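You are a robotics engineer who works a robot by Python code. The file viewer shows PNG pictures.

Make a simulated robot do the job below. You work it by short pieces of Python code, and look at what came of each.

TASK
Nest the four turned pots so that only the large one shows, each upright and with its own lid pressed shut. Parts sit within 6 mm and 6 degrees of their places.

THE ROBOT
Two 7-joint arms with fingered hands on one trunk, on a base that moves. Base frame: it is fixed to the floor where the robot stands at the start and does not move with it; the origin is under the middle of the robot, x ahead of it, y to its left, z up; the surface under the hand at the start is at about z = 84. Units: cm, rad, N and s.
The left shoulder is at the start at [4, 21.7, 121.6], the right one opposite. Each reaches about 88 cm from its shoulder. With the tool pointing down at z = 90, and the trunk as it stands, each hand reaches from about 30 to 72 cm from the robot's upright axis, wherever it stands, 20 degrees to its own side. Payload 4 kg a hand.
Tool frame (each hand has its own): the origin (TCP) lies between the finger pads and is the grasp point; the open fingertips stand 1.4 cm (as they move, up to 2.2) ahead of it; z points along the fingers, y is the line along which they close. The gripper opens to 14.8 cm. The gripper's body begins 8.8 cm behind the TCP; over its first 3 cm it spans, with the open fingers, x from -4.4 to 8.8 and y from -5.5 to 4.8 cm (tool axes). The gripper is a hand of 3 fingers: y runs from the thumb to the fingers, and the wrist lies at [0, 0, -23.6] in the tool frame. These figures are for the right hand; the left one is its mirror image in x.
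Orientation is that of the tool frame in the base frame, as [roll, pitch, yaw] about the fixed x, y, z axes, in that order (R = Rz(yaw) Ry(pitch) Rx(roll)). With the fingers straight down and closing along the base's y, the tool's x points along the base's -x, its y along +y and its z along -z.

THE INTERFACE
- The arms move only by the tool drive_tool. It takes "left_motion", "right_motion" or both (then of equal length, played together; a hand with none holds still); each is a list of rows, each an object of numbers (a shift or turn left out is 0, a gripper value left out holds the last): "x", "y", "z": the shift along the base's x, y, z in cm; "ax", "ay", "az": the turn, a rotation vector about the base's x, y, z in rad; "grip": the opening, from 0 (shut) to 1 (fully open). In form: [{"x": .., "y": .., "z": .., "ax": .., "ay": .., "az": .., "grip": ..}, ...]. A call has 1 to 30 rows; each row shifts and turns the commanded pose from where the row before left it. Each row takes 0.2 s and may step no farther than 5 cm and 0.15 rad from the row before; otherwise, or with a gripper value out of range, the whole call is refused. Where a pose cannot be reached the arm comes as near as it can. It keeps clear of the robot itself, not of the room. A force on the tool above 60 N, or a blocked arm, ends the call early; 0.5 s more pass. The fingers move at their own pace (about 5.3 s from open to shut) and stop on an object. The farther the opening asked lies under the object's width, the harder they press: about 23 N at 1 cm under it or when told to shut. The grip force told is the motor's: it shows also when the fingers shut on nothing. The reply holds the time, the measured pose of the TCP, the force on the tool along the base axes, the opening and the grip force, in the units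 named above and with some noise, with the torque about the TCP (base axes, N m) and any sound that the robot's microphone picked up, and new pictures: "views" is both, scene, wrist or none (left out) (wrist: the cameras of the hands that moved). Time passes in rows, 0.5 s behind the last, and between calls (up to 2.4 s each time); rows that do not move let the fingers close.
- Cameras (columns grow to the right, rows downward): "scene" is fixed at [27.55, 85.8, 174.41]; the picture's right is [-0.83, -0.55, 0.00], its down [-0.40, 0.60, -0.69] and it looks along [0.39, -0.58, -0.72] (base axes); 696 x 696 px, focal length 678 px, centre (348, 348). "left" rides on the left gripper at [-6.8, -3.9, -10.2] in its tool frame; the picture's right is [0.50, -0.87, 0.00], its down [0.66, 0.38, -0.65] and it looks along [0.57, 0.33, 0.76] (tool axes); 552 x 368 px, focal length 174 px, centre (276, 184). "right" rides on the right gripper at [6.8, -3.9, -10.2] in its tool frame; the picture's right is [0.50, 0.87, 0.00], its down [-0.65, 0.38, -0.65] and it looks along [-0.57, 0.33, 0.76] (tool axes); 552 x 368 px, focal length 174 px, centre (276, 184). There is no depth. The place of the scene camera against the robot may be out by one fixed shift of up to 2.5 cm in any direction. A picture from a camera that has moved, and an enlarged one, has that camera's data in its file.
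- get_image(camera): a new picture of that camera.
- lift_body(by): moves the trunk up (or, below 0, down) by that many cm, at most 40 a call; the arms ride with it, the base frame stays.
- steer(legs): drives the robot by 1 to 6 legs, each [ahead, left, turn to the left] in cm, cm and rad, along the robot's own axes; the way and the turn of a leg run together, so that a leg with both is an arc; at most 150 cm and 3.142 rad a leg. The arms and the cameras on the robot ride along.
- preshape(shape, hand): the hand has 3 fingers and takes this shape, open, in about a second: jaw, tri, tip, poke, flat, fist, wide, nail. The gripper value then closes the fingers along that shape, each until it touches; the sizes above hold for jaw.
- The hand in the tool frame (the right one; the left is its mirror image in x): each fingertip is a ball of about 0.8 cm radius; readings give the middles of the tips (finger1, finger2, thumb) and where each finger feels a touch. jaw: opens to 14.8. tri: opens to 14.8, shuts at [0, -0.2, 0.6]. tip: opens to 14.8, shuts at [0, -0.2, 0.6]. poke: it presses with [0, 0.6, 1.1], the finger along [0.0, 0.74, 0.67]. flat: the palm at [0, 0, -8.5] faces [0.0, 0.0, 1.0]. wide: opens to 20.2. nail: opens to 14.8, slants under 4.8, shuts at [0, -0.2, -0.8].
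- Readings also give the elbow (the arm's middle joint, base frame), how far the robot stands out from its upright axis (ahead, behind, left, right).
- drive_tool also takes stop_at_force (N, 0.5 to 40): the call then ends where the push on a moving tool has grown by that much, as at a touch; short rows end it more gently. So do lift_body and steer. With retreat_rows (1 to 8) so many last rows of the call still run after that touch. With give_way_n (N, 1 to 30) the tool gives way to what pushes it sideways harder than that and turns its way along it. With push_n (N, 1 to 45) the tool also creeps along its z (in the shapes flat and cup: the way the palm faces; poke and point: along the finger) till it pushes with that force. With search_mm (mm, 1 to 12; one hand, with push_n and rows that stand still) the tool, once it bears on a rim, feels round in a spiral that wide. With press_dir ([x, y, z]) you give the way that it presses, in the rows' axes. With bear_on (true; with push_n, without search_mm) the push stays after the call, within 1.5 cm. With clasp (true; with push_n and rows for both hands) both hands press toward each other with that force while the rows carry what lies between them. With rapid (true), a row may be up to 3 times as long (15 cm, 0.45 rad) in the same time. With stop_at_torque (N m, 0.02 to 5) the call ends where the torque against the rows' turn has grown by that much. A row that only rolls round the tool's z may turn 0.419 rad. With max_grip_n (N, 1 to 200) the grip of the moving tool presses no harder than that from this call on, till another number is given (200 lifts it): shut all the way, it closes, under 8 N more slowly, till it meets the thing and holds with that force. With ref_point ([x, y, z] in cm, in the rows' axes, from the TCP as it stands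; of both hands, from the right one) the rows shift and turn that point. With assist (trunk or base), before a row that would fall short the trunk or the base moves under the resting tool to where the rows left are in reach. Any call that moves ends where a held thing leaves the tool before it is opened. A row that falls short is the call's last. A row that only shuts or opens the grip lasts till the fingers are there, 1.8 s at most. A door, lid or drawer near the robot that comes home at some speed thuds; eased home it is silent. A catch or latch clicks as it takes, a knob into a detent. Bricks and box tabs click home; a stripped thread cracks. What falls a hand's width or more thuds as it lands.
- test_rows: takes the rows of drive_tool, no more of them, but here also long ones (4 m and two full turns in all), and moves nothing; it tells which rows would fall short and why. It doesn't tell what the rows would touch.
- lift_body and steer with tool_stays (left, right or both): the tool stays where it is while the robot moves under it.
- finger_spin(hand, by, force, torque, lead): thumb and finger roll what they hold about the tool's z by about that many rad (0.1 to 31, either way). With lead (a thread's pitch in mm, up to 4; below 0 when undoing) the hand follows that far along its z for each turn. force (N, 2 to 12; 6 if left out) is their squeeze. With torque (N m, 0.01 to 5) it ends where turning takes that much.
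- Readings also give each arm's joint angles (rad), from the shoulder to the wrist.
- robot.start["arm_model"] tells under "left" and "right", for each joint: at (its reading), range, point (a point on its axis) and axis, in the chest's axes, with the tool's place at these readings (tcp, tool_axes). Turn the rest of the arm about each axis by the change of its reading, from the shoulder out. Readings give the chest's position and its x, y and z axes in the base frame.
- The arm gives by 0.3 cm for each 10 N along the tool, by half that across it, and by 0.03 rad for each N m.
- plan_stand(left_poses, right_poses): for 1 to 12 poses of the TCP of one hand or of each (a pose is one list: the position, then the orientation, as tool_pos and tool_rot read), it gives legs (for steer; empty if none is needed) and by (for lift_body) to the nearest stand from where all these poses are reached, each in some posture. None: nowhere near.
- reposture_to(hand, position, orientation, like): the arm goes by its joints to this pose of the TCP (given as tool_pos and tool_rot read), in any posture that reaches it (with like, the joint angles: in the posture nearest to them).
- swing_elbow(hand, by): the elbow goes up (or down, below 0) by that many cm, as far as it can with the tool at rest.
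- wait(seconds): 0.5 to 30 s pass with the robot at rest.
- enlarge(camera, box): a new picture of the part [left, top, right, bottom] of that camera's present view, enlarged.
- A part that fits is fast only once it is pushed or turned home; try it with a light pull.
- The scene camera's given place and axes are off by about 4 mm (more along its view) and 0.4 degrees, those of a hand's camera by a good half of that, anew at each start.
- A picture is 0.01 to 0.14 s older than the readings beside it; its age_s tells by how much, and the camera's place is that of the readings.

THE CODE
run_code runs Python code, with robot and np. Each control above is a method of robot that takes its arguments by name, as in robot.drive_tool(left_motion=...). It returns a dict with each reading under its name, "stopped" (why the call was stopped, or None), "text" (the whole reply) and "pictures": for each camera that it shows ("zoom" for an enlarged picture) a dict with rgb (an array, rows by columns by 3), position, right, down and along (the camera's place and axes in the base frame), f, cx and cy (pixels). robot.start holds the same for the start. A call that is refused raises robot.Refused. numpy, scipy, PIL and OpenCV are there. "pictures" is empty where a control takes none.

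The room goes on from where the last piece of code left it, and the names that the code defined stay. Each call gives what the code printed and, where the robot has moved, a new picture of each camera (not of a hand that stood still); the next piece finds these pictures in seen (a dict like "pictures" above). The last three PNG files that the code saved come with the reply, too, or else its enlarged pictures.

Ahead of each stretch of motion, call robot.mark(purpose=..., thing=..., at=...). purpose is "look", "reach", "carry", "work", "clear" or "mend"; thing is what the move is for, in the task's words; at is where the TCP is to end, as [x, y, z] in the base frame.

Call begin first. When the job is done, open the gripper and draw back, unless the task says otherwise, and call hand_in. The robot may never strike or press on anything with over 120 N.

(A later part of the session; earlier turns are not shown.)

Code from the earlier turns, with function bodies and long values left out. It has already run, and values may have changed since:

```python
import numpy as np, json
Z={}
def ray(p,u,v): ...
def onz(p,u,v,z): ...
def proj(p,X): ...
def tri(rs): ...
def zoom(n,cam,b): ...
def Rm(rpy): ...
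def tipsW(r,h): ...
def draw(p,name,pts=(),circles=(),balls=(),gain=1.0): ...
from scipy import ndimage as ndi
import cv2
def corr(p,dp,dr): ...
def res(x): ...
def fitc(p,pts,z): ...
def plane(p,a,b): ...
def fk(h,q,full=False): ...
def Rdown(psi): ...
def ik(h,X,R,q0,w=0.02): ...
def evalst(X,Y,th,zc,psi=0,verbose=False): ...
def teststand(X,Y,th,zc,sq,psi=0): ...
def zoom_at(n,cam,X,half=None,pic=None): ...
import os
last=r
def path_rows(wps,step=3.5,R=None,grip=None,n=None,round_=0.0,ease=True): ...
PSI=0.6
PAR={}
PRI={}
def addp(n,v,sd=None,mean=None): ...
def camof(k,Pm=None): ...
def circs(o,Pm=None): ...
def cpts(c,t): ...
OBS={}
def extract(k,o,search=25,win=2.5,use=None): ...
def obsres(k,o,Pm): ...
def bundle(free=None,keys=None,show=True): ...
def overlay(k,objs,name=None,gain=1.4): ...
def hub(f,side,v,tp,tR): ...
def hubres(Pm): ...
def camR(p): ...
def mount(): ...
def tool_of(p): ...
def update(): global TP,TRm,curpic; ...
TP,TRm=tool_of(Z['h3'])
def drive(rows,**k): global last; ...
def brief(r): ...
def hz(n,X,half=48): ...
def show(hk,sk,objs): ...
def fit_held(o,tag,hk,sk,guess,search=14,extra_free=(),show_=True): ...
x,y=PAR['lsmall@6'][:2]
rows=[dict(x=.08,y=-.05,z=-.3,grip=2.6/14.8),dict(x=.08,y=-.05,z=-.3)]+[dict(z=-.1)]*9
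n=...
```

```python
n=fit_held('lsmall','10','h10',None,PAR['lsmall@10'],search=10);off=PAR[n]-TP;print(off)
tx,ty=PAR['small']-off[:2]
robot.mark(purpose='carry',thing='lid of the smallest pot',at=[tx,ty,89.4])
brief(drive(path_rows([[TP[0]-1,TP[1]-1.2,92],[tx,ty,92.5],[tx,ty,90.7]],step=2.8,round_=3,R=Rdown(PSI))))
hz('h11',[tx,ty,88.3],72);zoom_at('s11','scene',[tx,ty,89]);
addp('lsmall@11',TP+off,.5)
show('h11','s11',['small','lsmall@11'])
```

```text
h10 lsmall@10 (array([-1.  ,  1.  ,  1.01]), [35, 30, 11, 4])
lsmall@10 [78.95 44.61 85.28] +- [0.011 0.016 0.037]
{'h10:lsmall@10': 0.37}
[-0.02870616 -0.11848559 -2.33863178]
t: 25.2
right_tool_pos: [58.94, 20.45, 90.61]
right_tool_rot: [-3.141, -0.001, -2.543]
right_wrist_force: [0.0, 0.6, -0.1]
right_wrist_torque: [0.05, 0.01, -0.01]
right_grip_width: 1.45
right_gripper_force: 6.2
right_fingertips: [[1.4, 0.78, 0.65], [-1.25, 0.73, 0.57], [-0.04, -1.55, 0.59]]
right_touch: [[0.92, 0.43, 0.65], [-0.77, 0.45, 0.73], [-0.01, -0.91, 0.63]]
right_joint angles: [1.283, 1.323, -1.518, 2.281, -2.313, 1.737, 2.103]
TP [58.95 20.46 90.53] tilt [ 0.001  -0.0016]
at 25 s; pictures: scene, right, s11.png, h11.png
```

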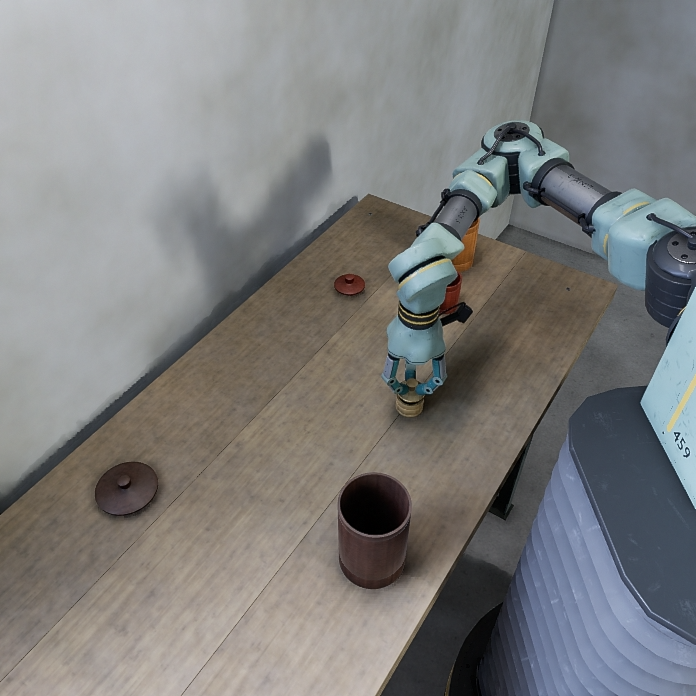

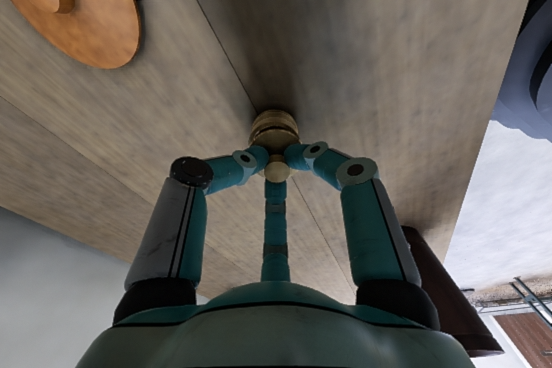

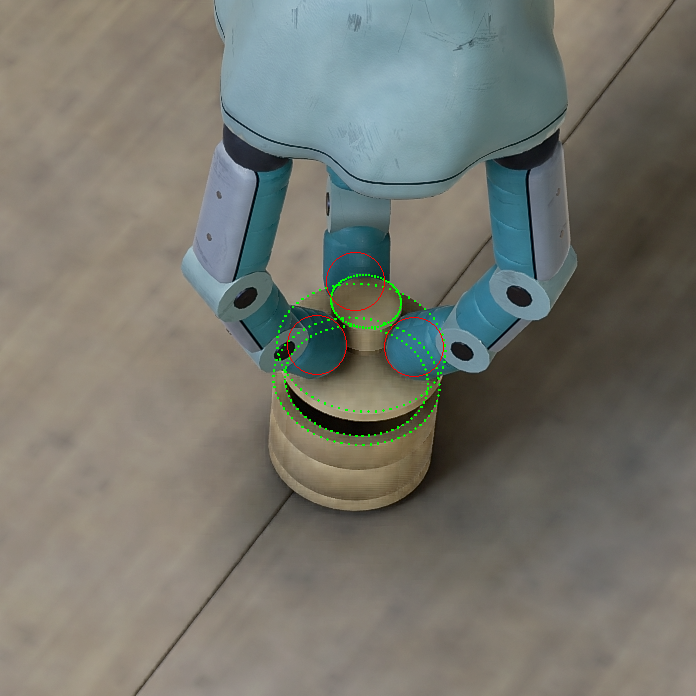

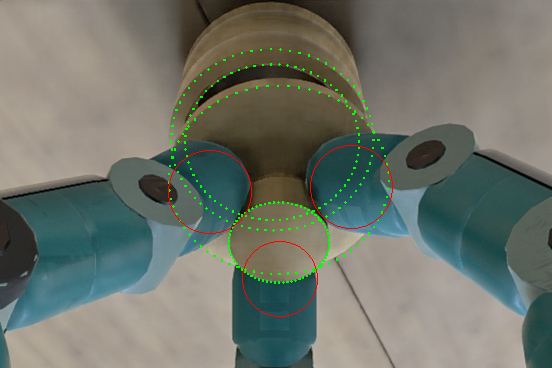

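```python
def restrict(k,o,half):
    p=camof(k);c=circs(o)[0];a0=np.arctan2(p['position'][1]-c[1],p['position'][0]-c[0])
    OBS[(k,o)]=[(ci,t[m],U[m],Nn[m]) for ci,t,U,Nn in OBS[(k,o)] for m in [np.cos(t-a0)>np.cos(half)]]
def align(n,pot,hk,sk,search=6):
    v='v'+str(np.round(Z[hk]['tp'],2));PRI[v]=(np.zeros(6),np.array([.1]*3+[.001]*3))
    keys=[(k,o) for k in (hk,sk) if k for o in (n,pot)]
    for it in range(3):
        for k,o in keys:
            e=extract(k,o,search=search if (it==0 and o==n) else 0,win=4 if (it==0 and o==pot) else 2.5)
            if o==pot: restrict(k,o,1.25)
        bundle(free=[n,v],keys=keys,show=2 if it==2 else 0)
    d=PAR[pot][:2]-PAR[n][:2];gap=circs(n)[1][2]-circs(pot)[0][2]
    print('move',d.round(3),'flange gap',round(gap,2),'lid-TP',(PAR[n]-TP-PAR[v][:3]).round(2));return d,gap
d,gap=align('lsmall@11','small','h11','s11')
show('h11','s11',['small','lsmall@11'])
```

```text
lsmall@11 [58.87 20.36 88.14] +- [0.009 0.008 0.012]
v[58.95 20.46 90.53] [-0.0527  0.031  -0.0406  0.0002  0.0001 -0.    ] +- [0.011 0.014 0.041 0.001 0.001 0.001]
{'h11:lsmall@11': 0.44, 'h11:small': 0.56, 's11:lsmall@11': 0.36, 's11:small': 0.25}
move [ 0.155 -0.144] flange gap 1.27 lid-TP [-0.03 -0.13 -2.35]
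at 25 s; pictures: s11.png, h11.png
```

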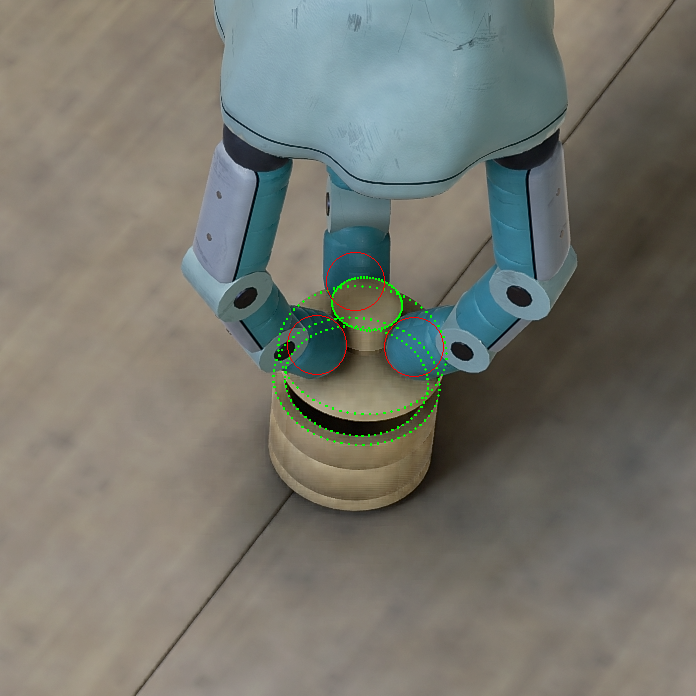

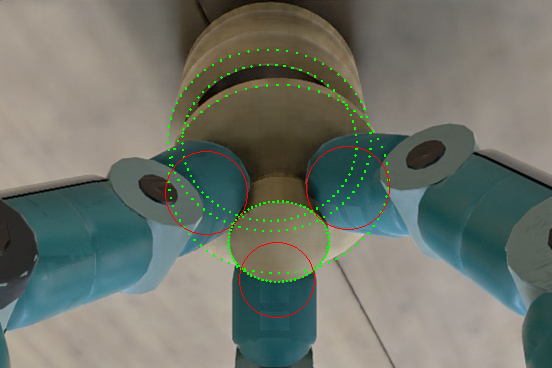

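```python
robot.mark(purpose='carry',thing='lid of the smallest pot',at=[TP[0]+d[0],TP[1]+d[1],TP[2]-gap])
brief(drive([dict(x=d[0]/2,y=d[1]/2,z=-.25)]*2,stop_at_force=3))
hz('h12',[tx,ty,88.0],66);zoom_at('s12','scene',[tx,ty,89]);
addp('lsmall@12',TP+off,.5)
d,gap=align('lsmall@12','small','h12','s12')
show('h12','s12',['small','lsmall@12'])
```

```text
t: 26.0
right_tool_pos: [59.06, 20.22, 90.2]
right_tool_rot: [-3.14, -0.001, -2.542]
right_wrist_force: [-1.2, 0.2, -0.1]
right_wrist_torque: [0.01, -0.04, 0.03]
right_grip_width: 1.42
right_gripper_force: 6.2
right_fingertips: [[1.47, 0.8, 0.63], [-1.27, 0.74, 0.62], [-0.04, -1.55, 0.59]]
right_touch: [[1.01, 0.38, 0.71], [-0.97, 0.34, 0.82], [0.15, -0.91, 0.58]]
right_joint angles: [1.272, 1.326, -1.522, 2.272, -2.313, 1.723, 2.098]
TP [59.12 20.28 90.32] tilt [ 0.0001 -0.0007]
lsmall@12 [59.09 20.21 87.77] +- [0.009 0.007 0.011]
v[59.12 20.28 90.32] [-0.0272  0.0154 -0.1629  0.0002  0.      0.    ] +- [0.01  0.015 0.041 0.001 0.001 0.001]
{'h12:lsmall@12': 0.5, 'h12:small': 0.28, 's12:lsmall@12': 0.38, 's12:small': 0.25}
move [-0.07   0.006] flange gap 0.9 lid-TP [ 0.   -0.08 -2.39]
at 26 s; pictures: scene, right, s12.png, h12.png
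```

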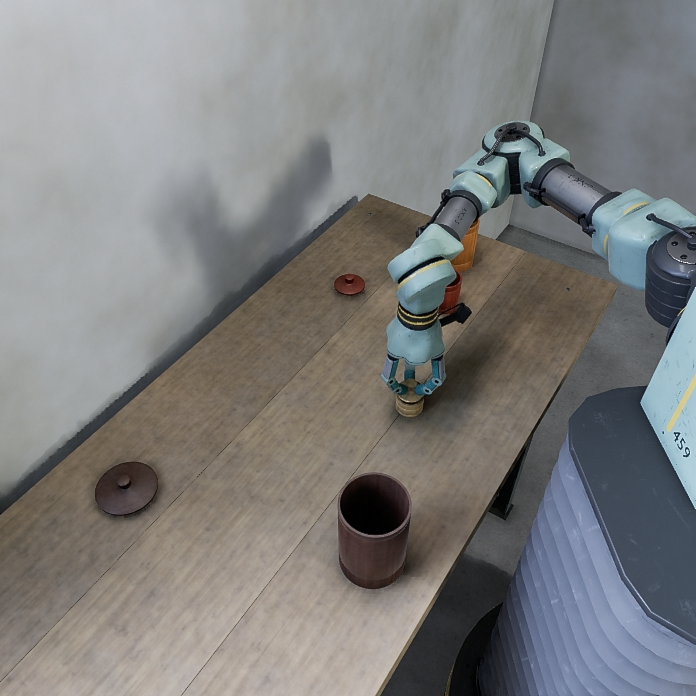

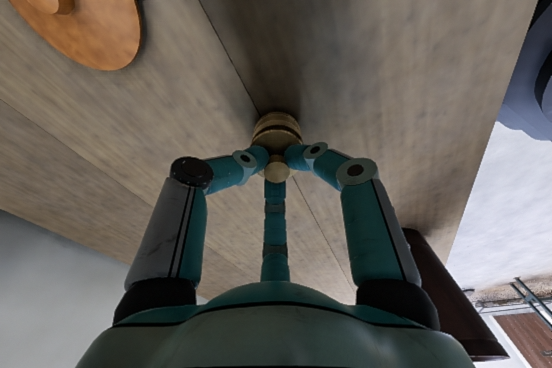

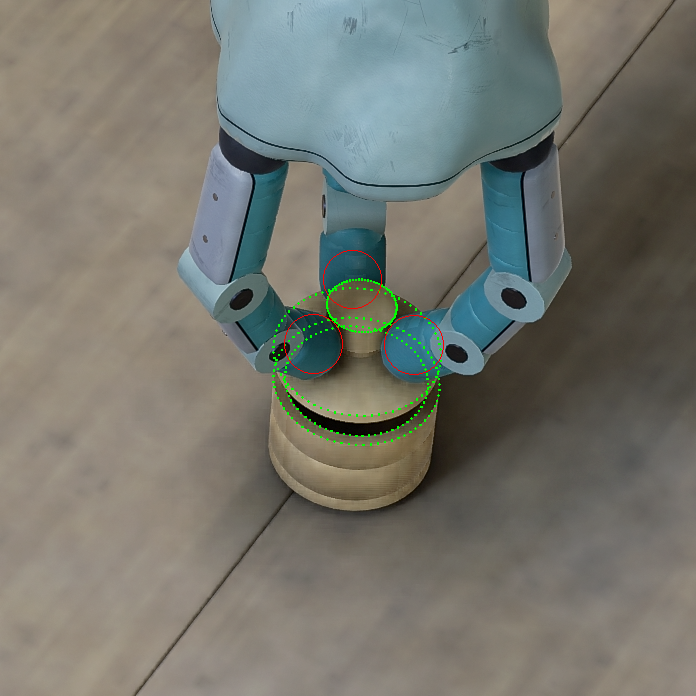

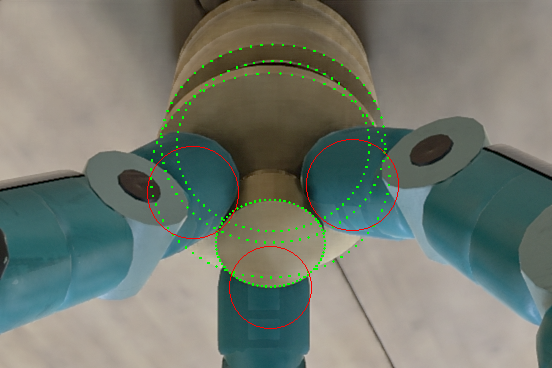

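```python
robot.mark(purpose='work',thing='lid of the smallest pot',at=[TP[0]+d[0],TP[1]+d[1],89.25])
brief(drive([dict(x=-.03,z=-.1)]*2+[dict(z=-.1)]*11,stop_at_force=4))
hz('h13',[tx,ty,87.6],66);zoom_at('s13','scene',[tx,ty,89]);
addp('lsmall@13',TP+off,.5)
d,gap=align('lsmall@13','small','h13','s13',search=10)
def raw(k,g=1.4): draw(Z[k],k,gain=g)
raw('h13',1.6);raw('s13',1.2)
```

```text
t: 28.6
right_tool_pos: [59.14, 20.4, 89.49]
right_tool_rot: [-3.139, 0.003, -2.543]
right_wrist_force: [0.1, 0.1, 1.7]
right_wrist_torque: [0.02, -0.02, -0.01]
right_grip_width: 1.35
right_gripper_force: 6.2
right_fingertips: [[1.49, 0.68, 0.66], [-1.36, 0.65, 0.6], [-0.04, -1.55, 0.59]]
right_touch: [[1.03, 0.44, 0.79], [-0.97, 0.27, 0.85], [0.09, -0.97, 0.66]]
right_joint angles: [1.251, 1.321, -1.525, 2.265, -2.325, 1.703, 2.11]
stopped in row 11 (right hand): the force on the tool changed by as much as was asked; the commanded pose now lies on the row's line, as far along as the tool got
TP [59.09 20.23 89.39] tilt [0.0032 0.0009]
lsmall@13 [59.1  20.19 86.91] +- [0.012 0.01  0.015]
v[59.09 20.23 89.39] [-0.0116  0.0752 -0.0693  0.0003  0.      0.    ] +- [0.014 0.017 0.041 0.001 0.001 0.001]
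{'h13:lsmall@13': 0.52, 'h13:small': 1.18, 's13:lsmall@13': 0.41, 's13:small': 0.87}
move [-0.073  0.027] flange gap 0.04 lid-TP [ 0.02 -0.12 -2.41]
at 29 s; pictures: scene, right, h13.png, s13.png
```

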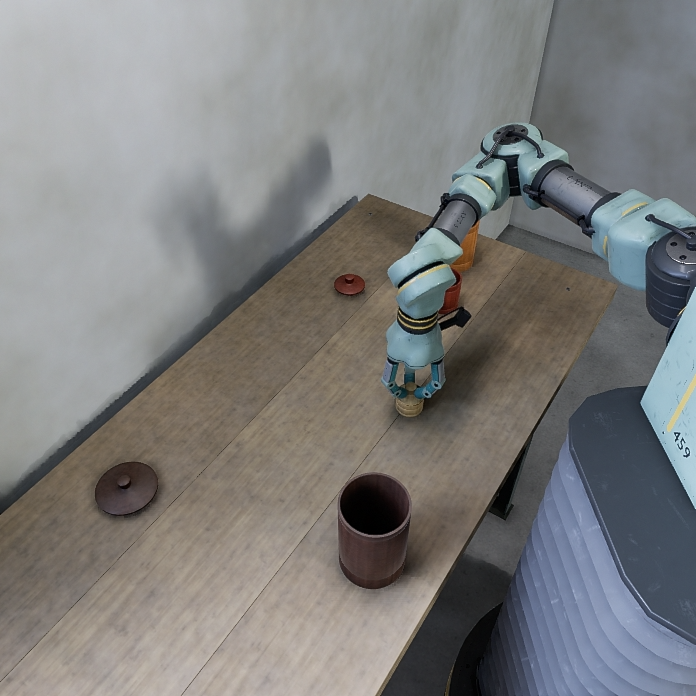

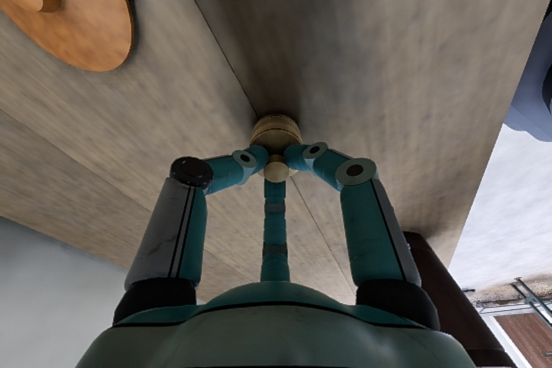

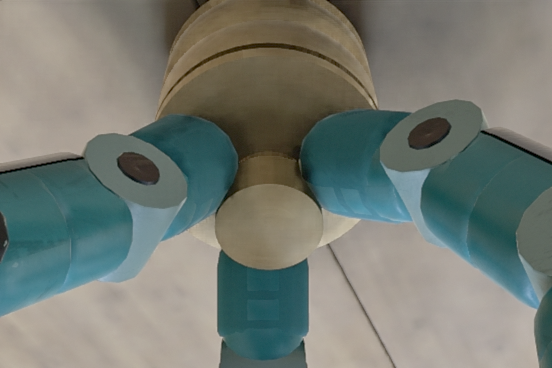

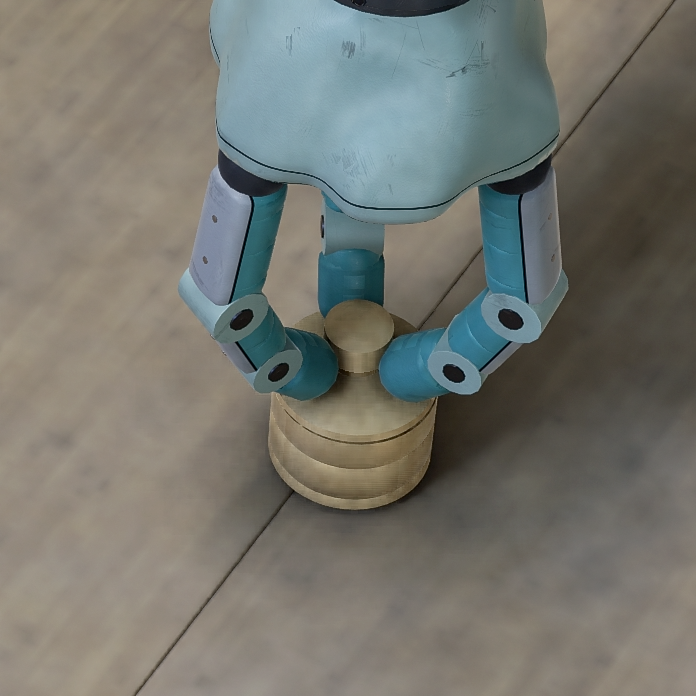

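```python
robot.mark(purpose='work',thing='lid of the smallest pot',at=[TP[0],TP[1],89.2])
brief(drive([dict(z=0.0)]*6,push_n=18))
hz('h14',[tx,ty,87.6],66);zoom_at('s14','scene',[tx,ty,89]);
raw('h14',1.6);raw('s14',1.2)
```

```text
t: 30.0
right_tool_pos: [59.07, 20.35, 89.26]
right_tool_rot: [3.141, 0.005, -2.544]
right_wrist_force: [-0.2, -0.5, 17.8]
right_mean force: [0.31, -1.52, 12.72]
right_wrist_torque: [-0.03, 0.04, 0.0]
right_grip_width: 1.35
right_gripper_force: 5.9
right_fingertips: [[1.49, 0.68, 0.66], [-1.3, 0.72, 0.63], [-0.04, -1.55, 0.59]]
right_touch: [[1.26, 0.29, 1.16], [-1.01, 0.43, 1.3], [0.04, -1.06, 0.85]]
right_joint angles: [1.243, 1.318, -1.524, 2.258, -2.328, 1.691, 2.112]
heard: snap
TP [59.04 20.42 89.24] tilt [0.0038 0.0029]
at 30 s; pictures: scene, h14.png, s14.png
```

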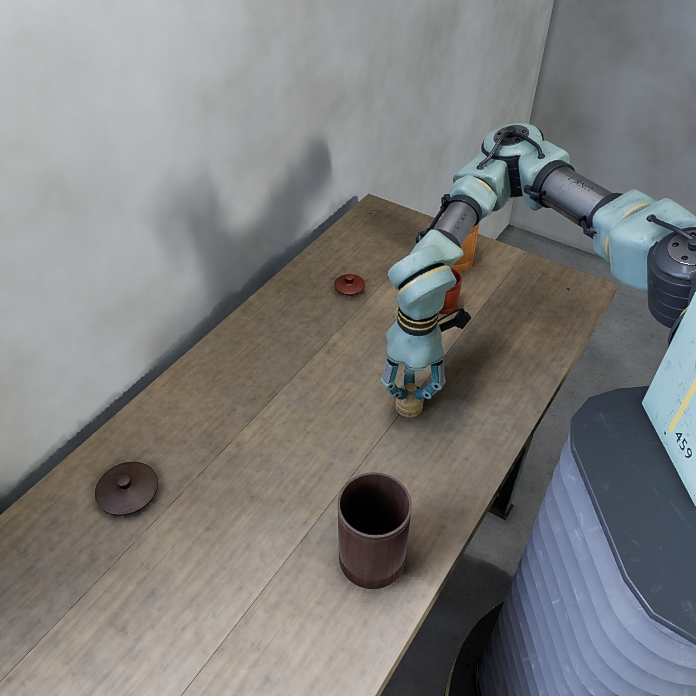

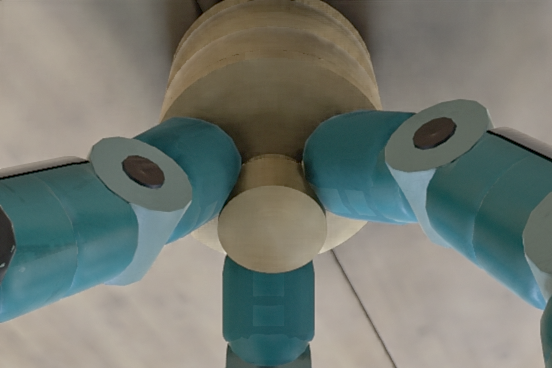

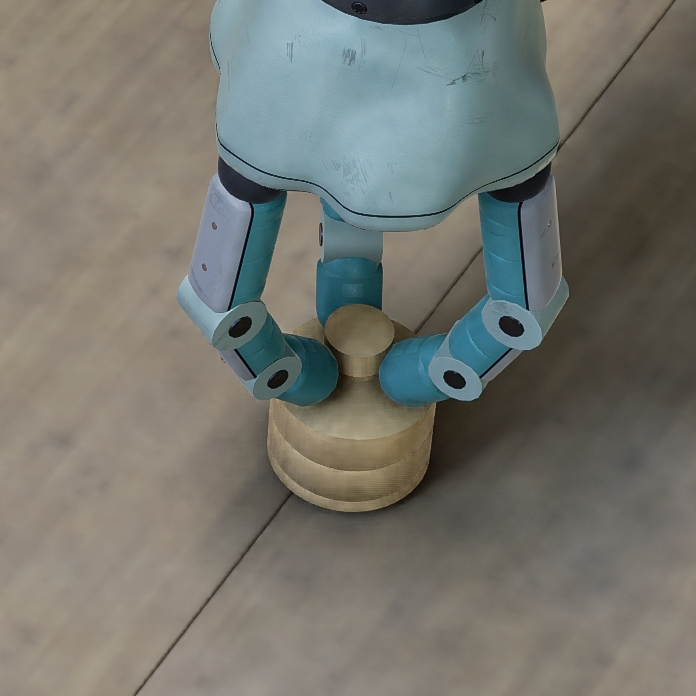

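```python
robot.mark(purpose='work',thing='smallest pot (light pull on its lid)',at=[TP[0],TP[1],90.6])
brief(drive([dict(z=.3),dict(z=.4),dict(z=.5),dict(z=.6)]))
hz('h15',[tx,ty,88.6],66);zoom_at('s15','scene',[tx,ty,89]);
raw('h15',1.6);raw('s15',1.2)
```

```text
t: 31.3
right_tool_pos: [59.02, 20.35, 90.3]
right_tool_rot: [-3.14, 0.003, -2.541]
right_wrist_force: [0.5, -0.7, -0.2]
right_wrist_torque: [-0.01, -0.04, -0.02]
right_grip_width: 1.25
right_gripper_force: 6.1
right_fingertips: [[1.49, 0.68, 0.66], [-1.3, 0.72, 0.63], [-0.04, -1.55, 0.59]]
right_touch: [[1.0, 0.41, 0.62], [-0.84, 0.42, 0.79], [0.11, -0.83, 0.57]]
right_joint angles: [1.265, 1.325, -1.51, 2.278, -2.316, 1.731, 2.098]
TP [58.94 20.39 90.37] tilt [ 0.0008 -0.0006]
at 31 s; pictures: scene, right, h15.png, s15.png
```

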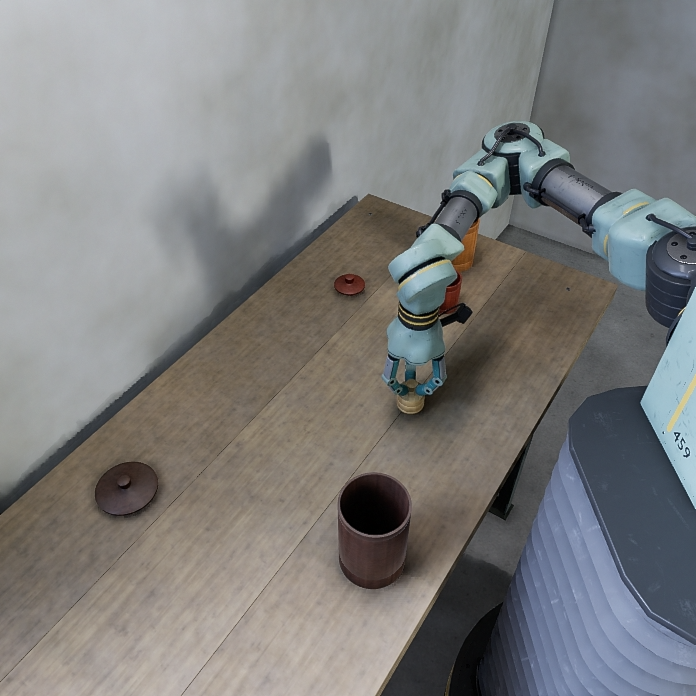

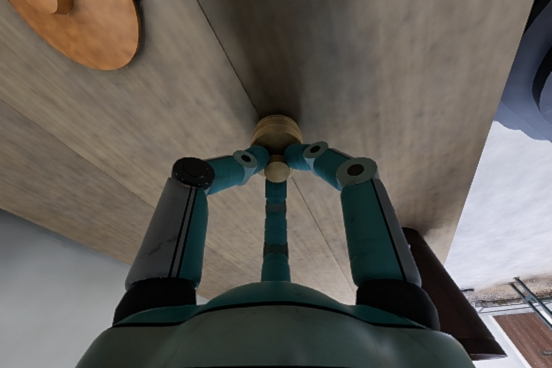

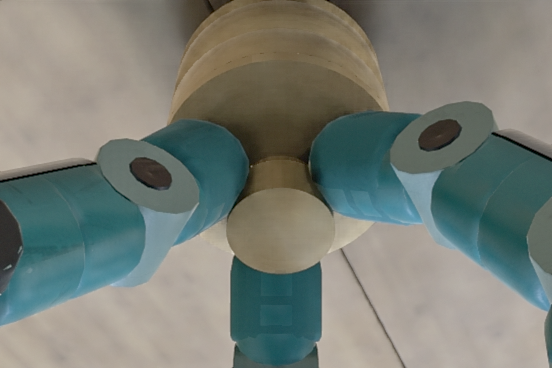

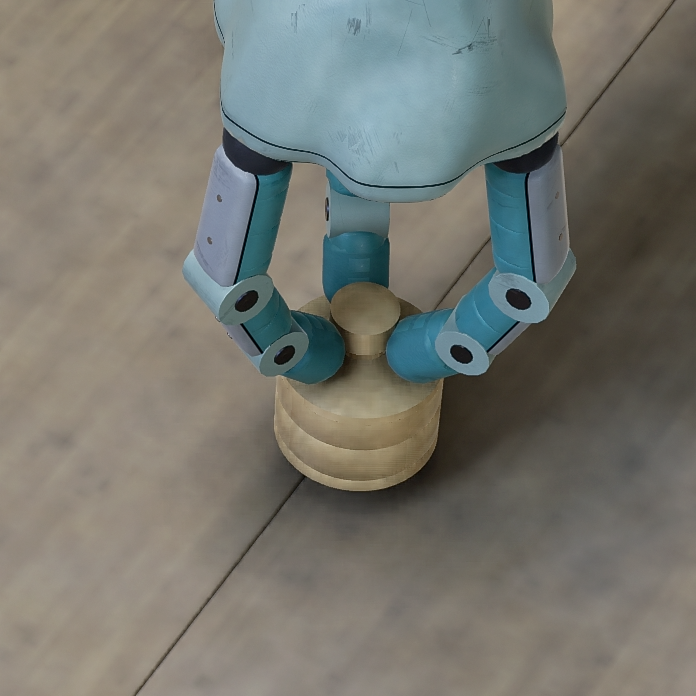

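```python
PSI=.42
off=np.array([-.02,-.1,-2.4])
tx,ty=PAR['red']-off[:2]
robot.mark(purpose='carry',thing='smallest pot into the red pot',at=[tx,ty,92.0])
rows=path_rows([[TP[0]+.8,TP[1]-3,97.5],[tx,ty,99],[tx,ty,96.9]],step=2.8,round_=4,R=Rdown(PSI))
t=robot.test_rows(right_motion=rows)['text'];print(t)
if t.startswith('every'):
    brief(drive(rows))
    hz('h16',[tx,ty,92.5],72);zoom_at('s16','scene',[tx,ty,93]);
    addp('lsmall@16',TP+off,.5)
    d,gap=align('lsmall@16','red','h16','s16',search=8)
    show('h16','s16',['red','lsmall@16'])
```

```text
every row is in reach
right fingertips at the last pose, as now bent (base frame): [[65.3, -5.8, 96.2], [67.7, -4.7, 96.2], [67.4, -7.2, 96.2]]
t: 35.2
right_tool_pos: [66.85, -5.92, 96.63]
right_tool_rot: [-3.138, 0.001, -2.72]
right_wrist_force: [0.3, -0.1, 0.1]
right_wrist_torque: [0.01, -0.03, -0.02]
right_grip_width: 1.38
right_gripper_force: 6.1
right_fingertips: [[1.47, 0.78, 0.6], [-1.3, 0.72, 0.63], [-0.08, -1.37, 0.58]]
right_touch: [[1.08, 0.51, 0.72], [-0.84, 0.37, 0.68], [0.18, -0.9, 0.74]]
right_joint angles: [1.379, 1.906, -1.494, 1.888, -2.084, 1.742, 1.293]
TP [66.8  -5.9  96.81] tilt [ 0.0016 -0.0016]
lsmall@16 [66.7  -5.98 94.33] +- [0.01  0.011 0.012]
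v[66.8  -5.9  96.81] [-0.0331 -0.0502 -0.1218  0.0001 -0.     -0.    ] +- [0.011 0.011 0.037 0.001 0.001 0.001]
{'h16:lsmall@16': 0.44, 'h16:red': 0.32, 's16:lsmall@16': 0.38, 's16:red': 0.13}
move [0.02  0.123] flange gap 3.65 lid-TP [-0.07 -0.03 -2.35]
at 35 s; pictures: scene, right, s16.png, h16.png
```

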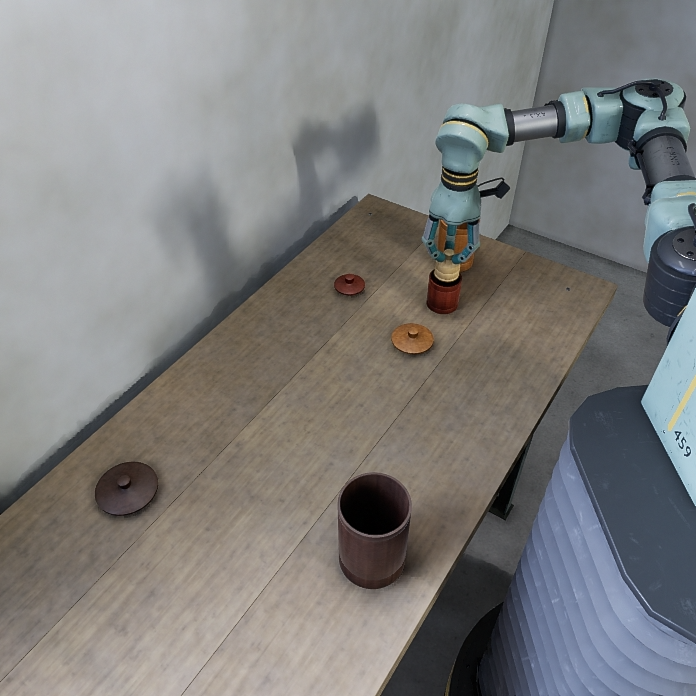

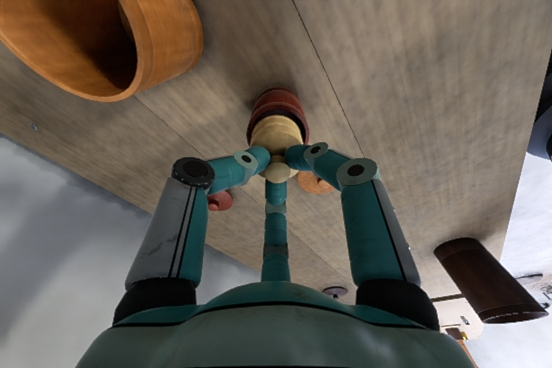

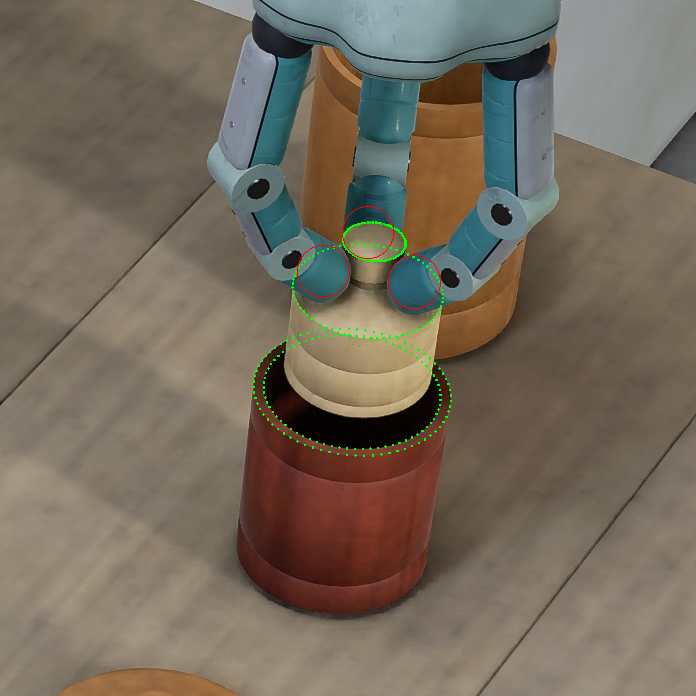

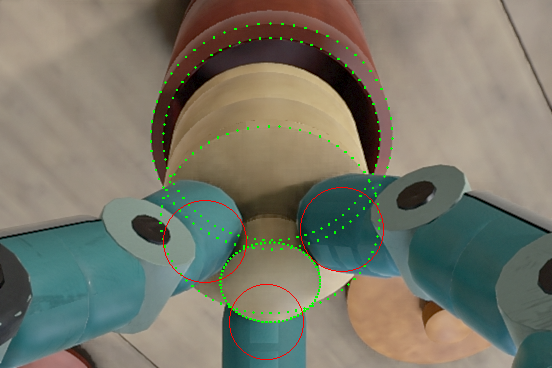

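```python
robot.mark(purpose='carry',thing='smallest pot into the red pot',at=[TP[0]+d[0],TP[1]+d[1],92.0])
brief(drive([dict(x=d[0]/2,y=d[1]/2,z=-.5)]*2+[dict(z=-.5)]*6+[dict(z=-.12)]*14,stop_at_force=2))
hz('h17',[tx,ty,91],80);zoom_at('s17','scene',[tx,ty,91]);
raw('h17',1.6);raw('s17',1.2)
```

```text
t: 39.8
right_tool_pos: [66.76, -5.85, 91.5]
right_tool_rot: [-3.139, 0.001, -2.72]
right_wrist_force: [0.3, -0.3, -0.6]
right_wrist_torque: [0.0, 0.01, 0.0]
right_grip_width: 1.25
right_gripper_force: 4.7
right_fingertips: [[1.47, 0.78, 0.6], [-1.26, 0.72, 0.68], [-0.01, -1.49, 0.62]]
right_touch: [[0.98, 0.41, 0.68], [-0.89, 0.52, 0.66], [0.14, -0.88, 0.65]]
right_joint angles: [1.417, 1.874, -1.681, 1.869, -2.065, 1.56, 1.382]
stopped in row 21 (right hand): the force on the tool changed by as much as was asked; the commanded pose now lies on the row's line, as far along as the tool got
TP [66.84 -5.81 91.75] tilt [ 0.0015 -0.001 ]
at 40 s; pictures: scene, right, h17.png, s17.png
```

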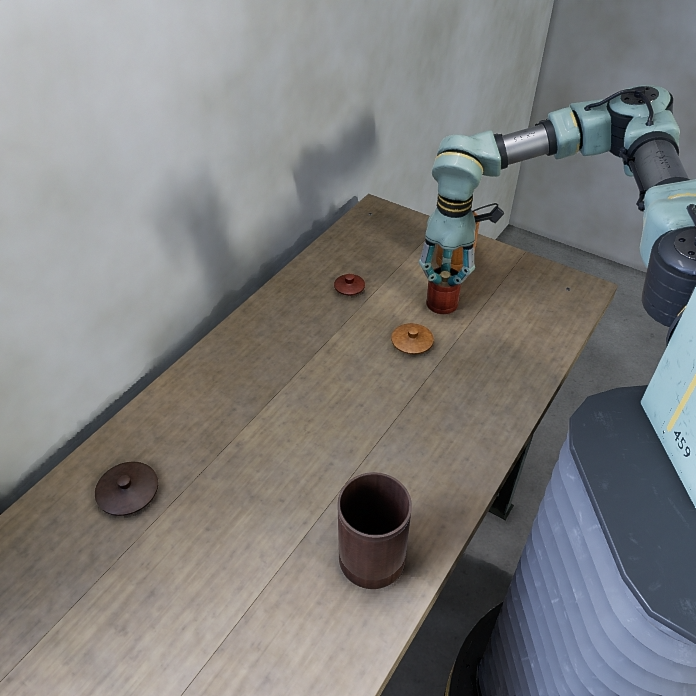

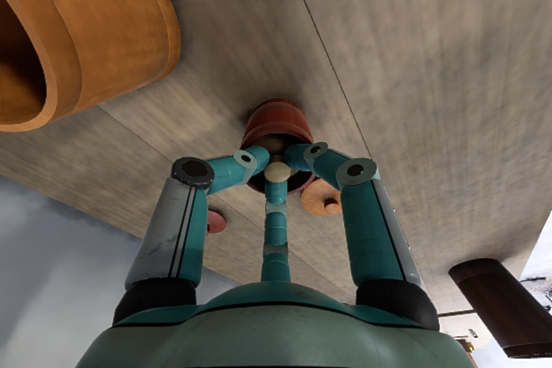

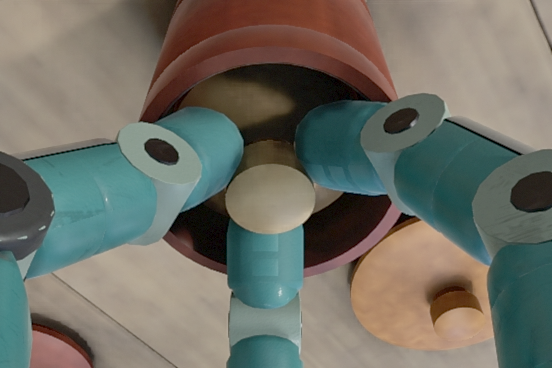

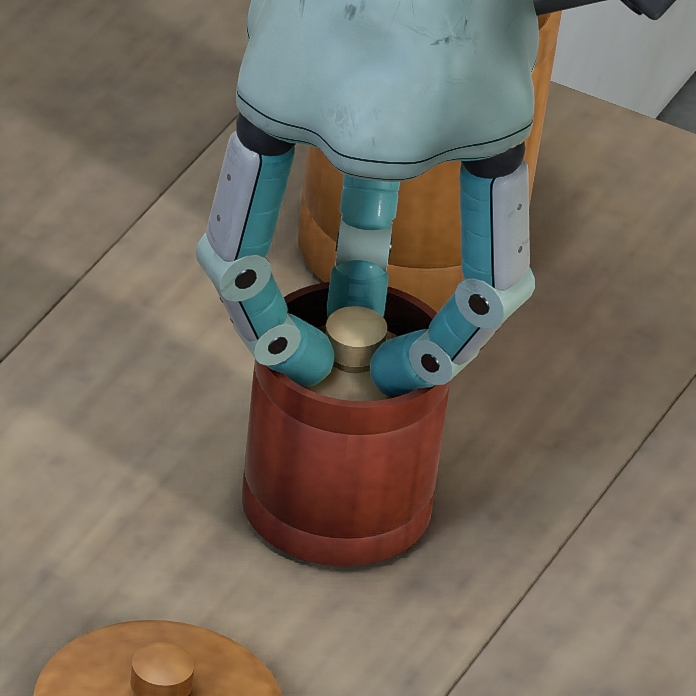

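```python
robot.mark(purpose='clear',thing='smallest pot',at=[TP[0],TP[1],94.5])
brief(drive([dict(z=.15,grip=1.9/14.8),dict(z=.15,grip=2.3/14.8),dict(z=.1),dict(z=.1),dict(z=.4),dict(z=.8),dict(z=1.0)]))
hz('h18',[tx,ty,90.5],70);zoom_at('s18','scene',[tx,ty,91]);
raw('h18',1.8);raw('s18',1.5)
```

```text
t: 41.7
right_tool_pos: [66.96, -5.73, 94.44]
right_tool_rot: [-3.138, 0.001, -2.719]
right_wrist_force: [0.7, -0.1, 0.0]
right_wrist_torque: [-0.02, 0.01, -0.02]
right_grip_width: 2.18
right_gripper_force: 0.2
right_fingertips: [[1.72, 1.03, 0.58], [-1.62, 0.97, 0.6], [0.01, -2.09, 0.56]]
right_joint angles: [1.396, 1.892, -1.58, 1.881, -2.075, 1.658, 1.337]
TP [66.89 -5.83 94.35] tilt [ 0.0032 -0.0022]
at 42 s; pictures: scene, right, h18.png, s18.png
```

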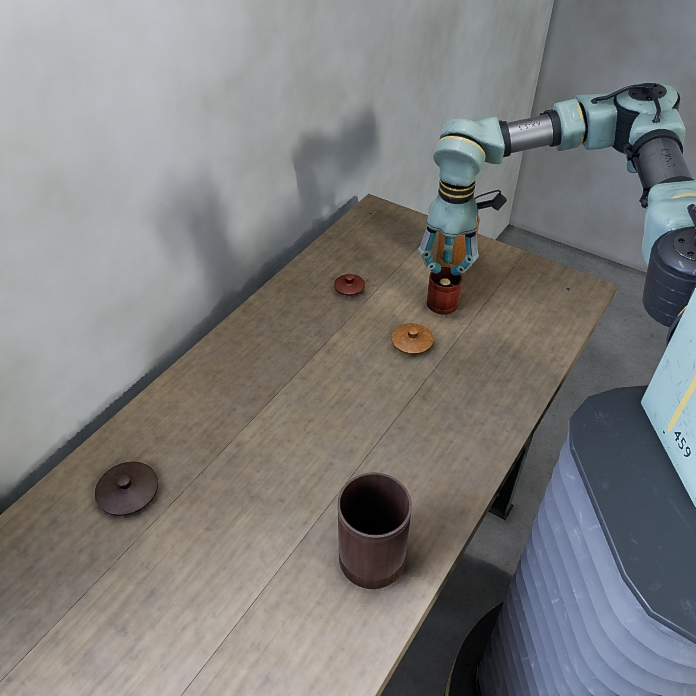

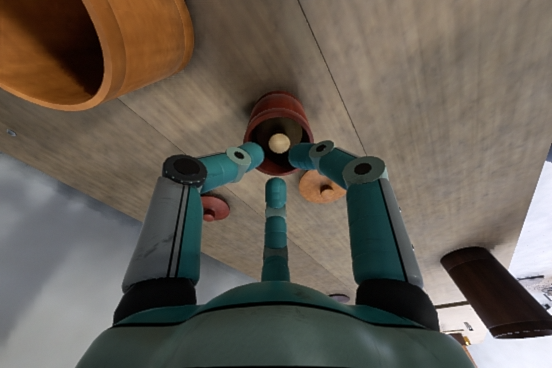

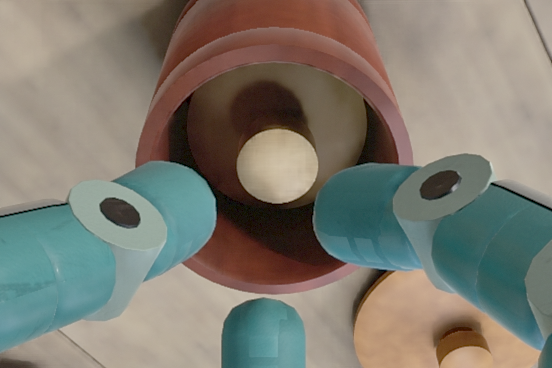

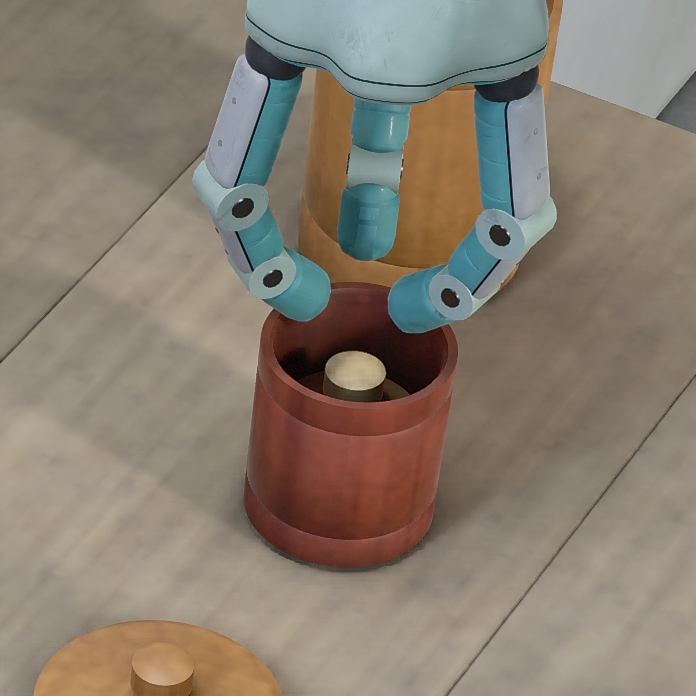

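```python
def refit(pot,inner,hk,sk,tag):
    for k in [k for k in OBS if k[1]==pot]: OBS.pop(k)
    v='v'+str(np.round(Z[hk]['tp'],2));PRI[v]=(np.zeros(6),np.array([.08]*3+[.001]*3))
    n=inner+'@'+tag;addp(n,[*PAR[pot],PAR['zt'][0]+PAR[inner[1:]+'H'][0]+.4-PAR['lidz'][0]],.5)
    keys=[(k,o) for k in (hk,sk) for o in (n,pot)]
    for it in range(3):
        for k,o in keys: extract(k,o,search=(14 if o==n else 8) if it==0 else 0,use=([2] if k==sk else [0,2]) if o==n else None)
        bundle(free=[n,v,pot],keys=keys,show=2 if it==2 else 0)
    print('inner off',(PAR[n][:2]-PAR[pot]).round(2),'floor',round(circs(n)[1][2]-PAR['zt'][0]-PAR[inner[1:]+'H'][0],2),'knob under rim',round(circs(pot)[0][2]-circs(n)[2][2],2))
    show(hk,sk,[pot,n])
refit('red','lsmall','h18','s18','18')
```

```text
lsmall@18 [66.63 -5.72 87.48] +- [0.01  0.011 0.014]
v[66.89 -5.83 94.35] [-0.0392  0.033  -0.0677 -0.0001 -0.0001  0.    ] +- [0.01  0.014 0.02  0.001 0.001 0.001]
red [66.66 -5.82] +- [0.007 0.009]
{'h18:lsmall@18': 0.5, 'h18:red': 0.37, 's18:lsmall@18': 0.26, 's18:red': 0.26}
inner off [-0.03  0.1 ] floor 0.61 knob under rim 0.99
at 42 s; pictures: s18.png, h18.png
```

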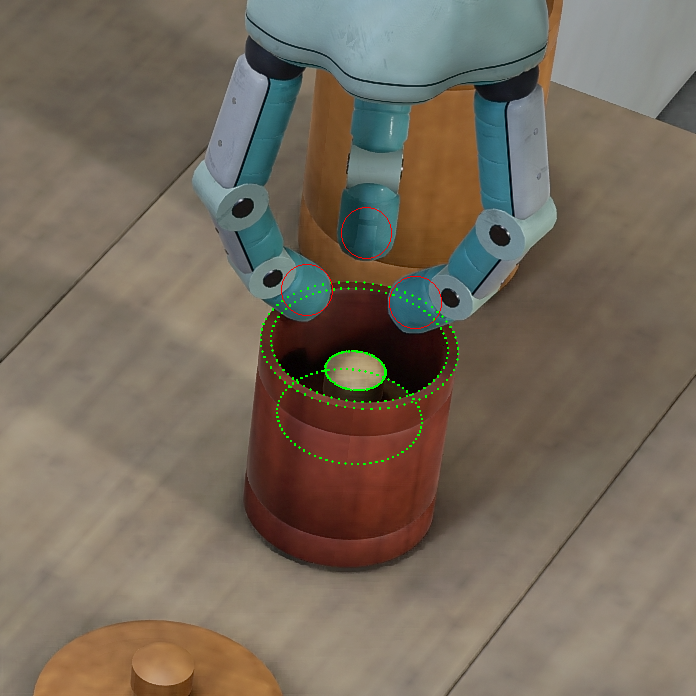

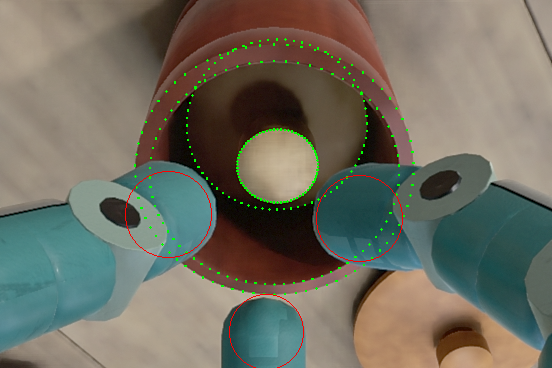

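```python
zt=PAR['zt'][0]
def crop(k,box,circles,name,sc_=4,gain=1.5):
    p=dict(camof(k));im=p['rgb'][box[1]:box[3],box[0]:box[2]]
    p['rgb']=cv2.resize(im,None,fx=sc_,fy=sc_,interpolation=cv2.INTER_CUBIC);p['f']*=sc_;p['cx']=(p['cx']-box[0])*sc_;p['cy']=(p['cy']-box[1])*sc_
    draw(p,name,circles=circles,gain=gain)
crop('s_small',[250,245,450,465],[(*PAR['small'],zt+.4,1.98)],'a')
crop('h1_big',[240,0,460,240],[(*PAR['big'],zt+.4,4.38)],'b',gain=2.2)
# table height from the plank seams
def seam(k,x0,ys):
    p=camof(k);g=ndi.gaussian_filter(Z[k]['rgb'].astype(float).sum(2),.8);out=[]
    for yy in ys:
        xs=x0+np.arange(-.6,.6,.01);U=proj(p,np.c_[xs,0*xs+yy,0*xs+84.2])
        if U.min()<2 or U[:,0].max()>g.shape[1]-2 or U[:,1].max()>g.shape[0]-2: continue
        out.append(xs[ndi.map_coordinates(g,[U[:,1]-.5,U[:,0]-.5],order=3).argmin()])
    xm=np.median(out);return round(xm,3),round((xm-p['position'][0])/(84.2-p['position'][2]),2),len(out),round(np.std(out),2)
for k,x0,ys in [('s_small',59.6,np.r_[8:15,24:30]),('h5',59.6,np.r_[24:27:.3]),('h2',59.6,np.r_[36:42:.5]),('r4',59.6,np.r_[12:16,25:35]),('h6',79.5,np.r_[36:41:.5]),('s6',79.5,np.r_[35:41,49:53]),('h2',79.5,np.r_[24:34]),('r1',79.5,np.r_[0:10])]:
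    print(k,seam(k,x0,ys))
```

```text
s_small (np.float64(59.61), np.float64(-0.36), 13, np.float64(0.03))
h5 (np.float64(59.71), np.float64(0.1), 10, np.float64(0.01))
h2 (np.float64(59.62), np.float64(0.44), 12, np.float64(0.01))
r4 (np.float64(59.525), np.float64(-0.65), 14, np.float64(0.03))
h6 (np.float64(79.59), np.float64(-0.87), 7, np.float64(0.0))
s6 (np.float64(79.49), np.float64(-0.58), 10, np.float64(0.03))
h2 (np.float64(79.53), np.float64(-0.72), 10, np.float64(0.17))
r1 (np.float64(79.575), np.float64(-1.11), 10, np.float64(0.02))
at 42 s; pictures: a.png, b.png
```

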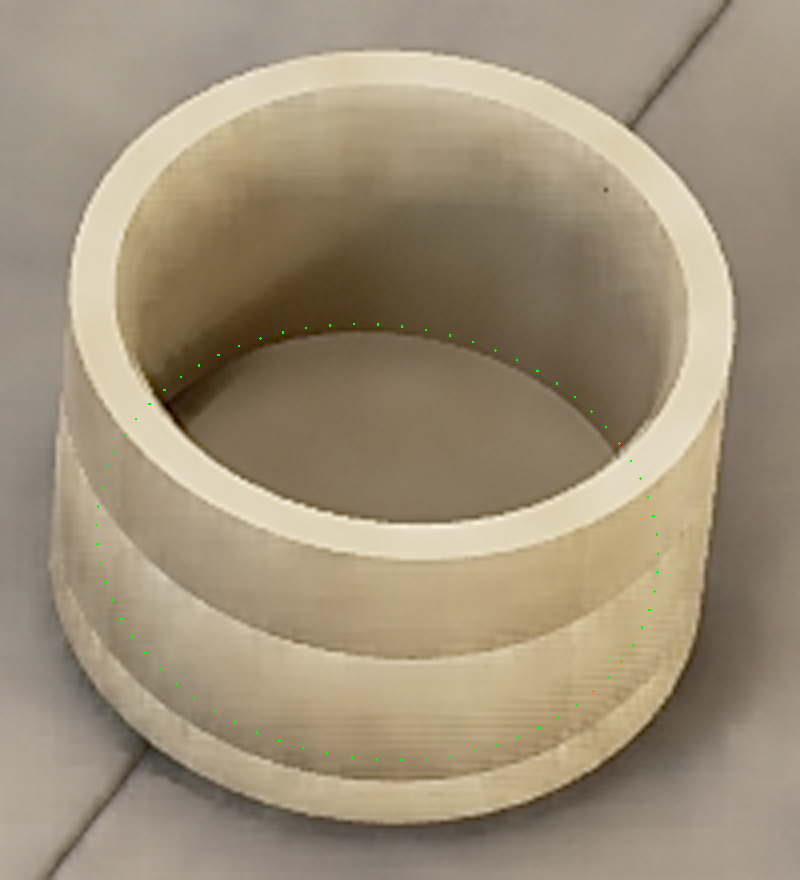

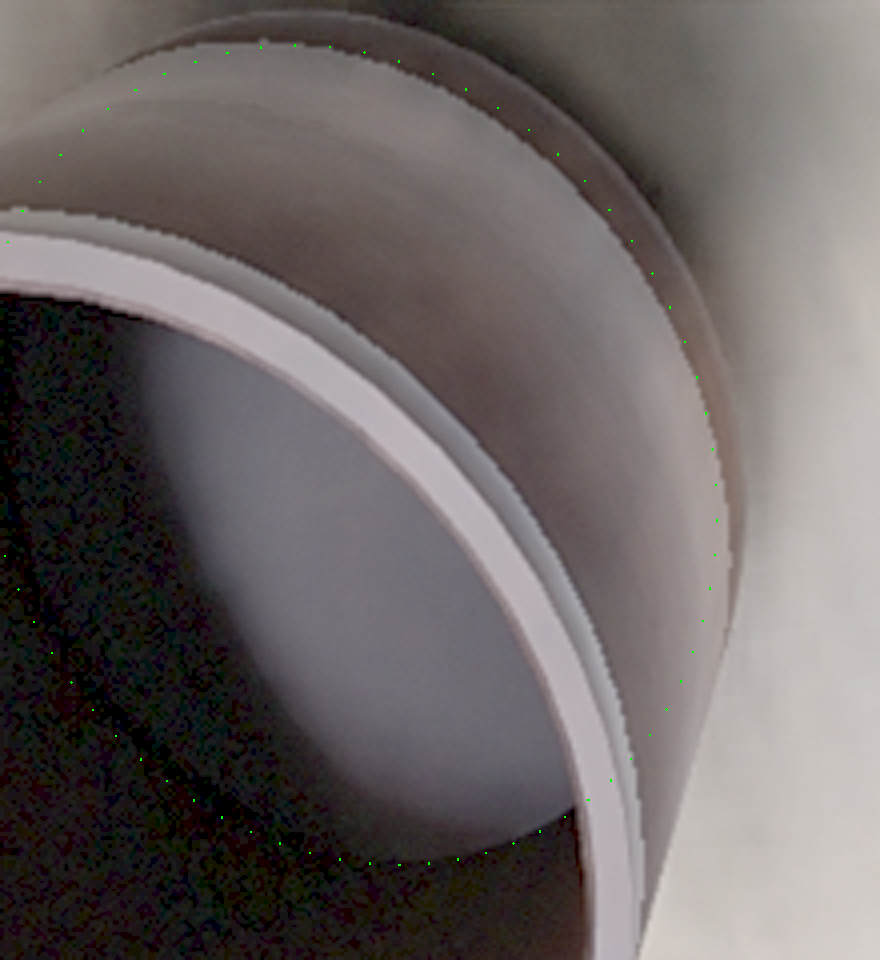

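```python
v0=PAR['v'+str(np.round(TP,2))].copy()
hz('h18b',[*PAR['big'],87],46);hz('h18c',[*PAR['lred'],85],46);hz('h18d',[*PAR['lorg'],85],46);hz('h18e',[*PAR['org'],90],110)
PAR['v'+str(np.round(TP,2))]=v0
u,v=proj(camof('h18b'),[*PAR['big'],84.3])[0].astype(int);print(u,v)
crop('h18b',[u-150,max(0,v-70),u+150,v+90],[(*PAR['big'],84.36,4.7)],'a',sc_=3,gain=2.2)
crop('h18',[130,20,420,300],[c[:4] for c in circs('lsmall@18') if not c[4]],'b',sc_=3,gain=2.2)
os.remove('h18e.png');os.remove('h18d.png')
```

```text
208 108
at 42 s; pictures: h18c.png, a.png, b.png
```

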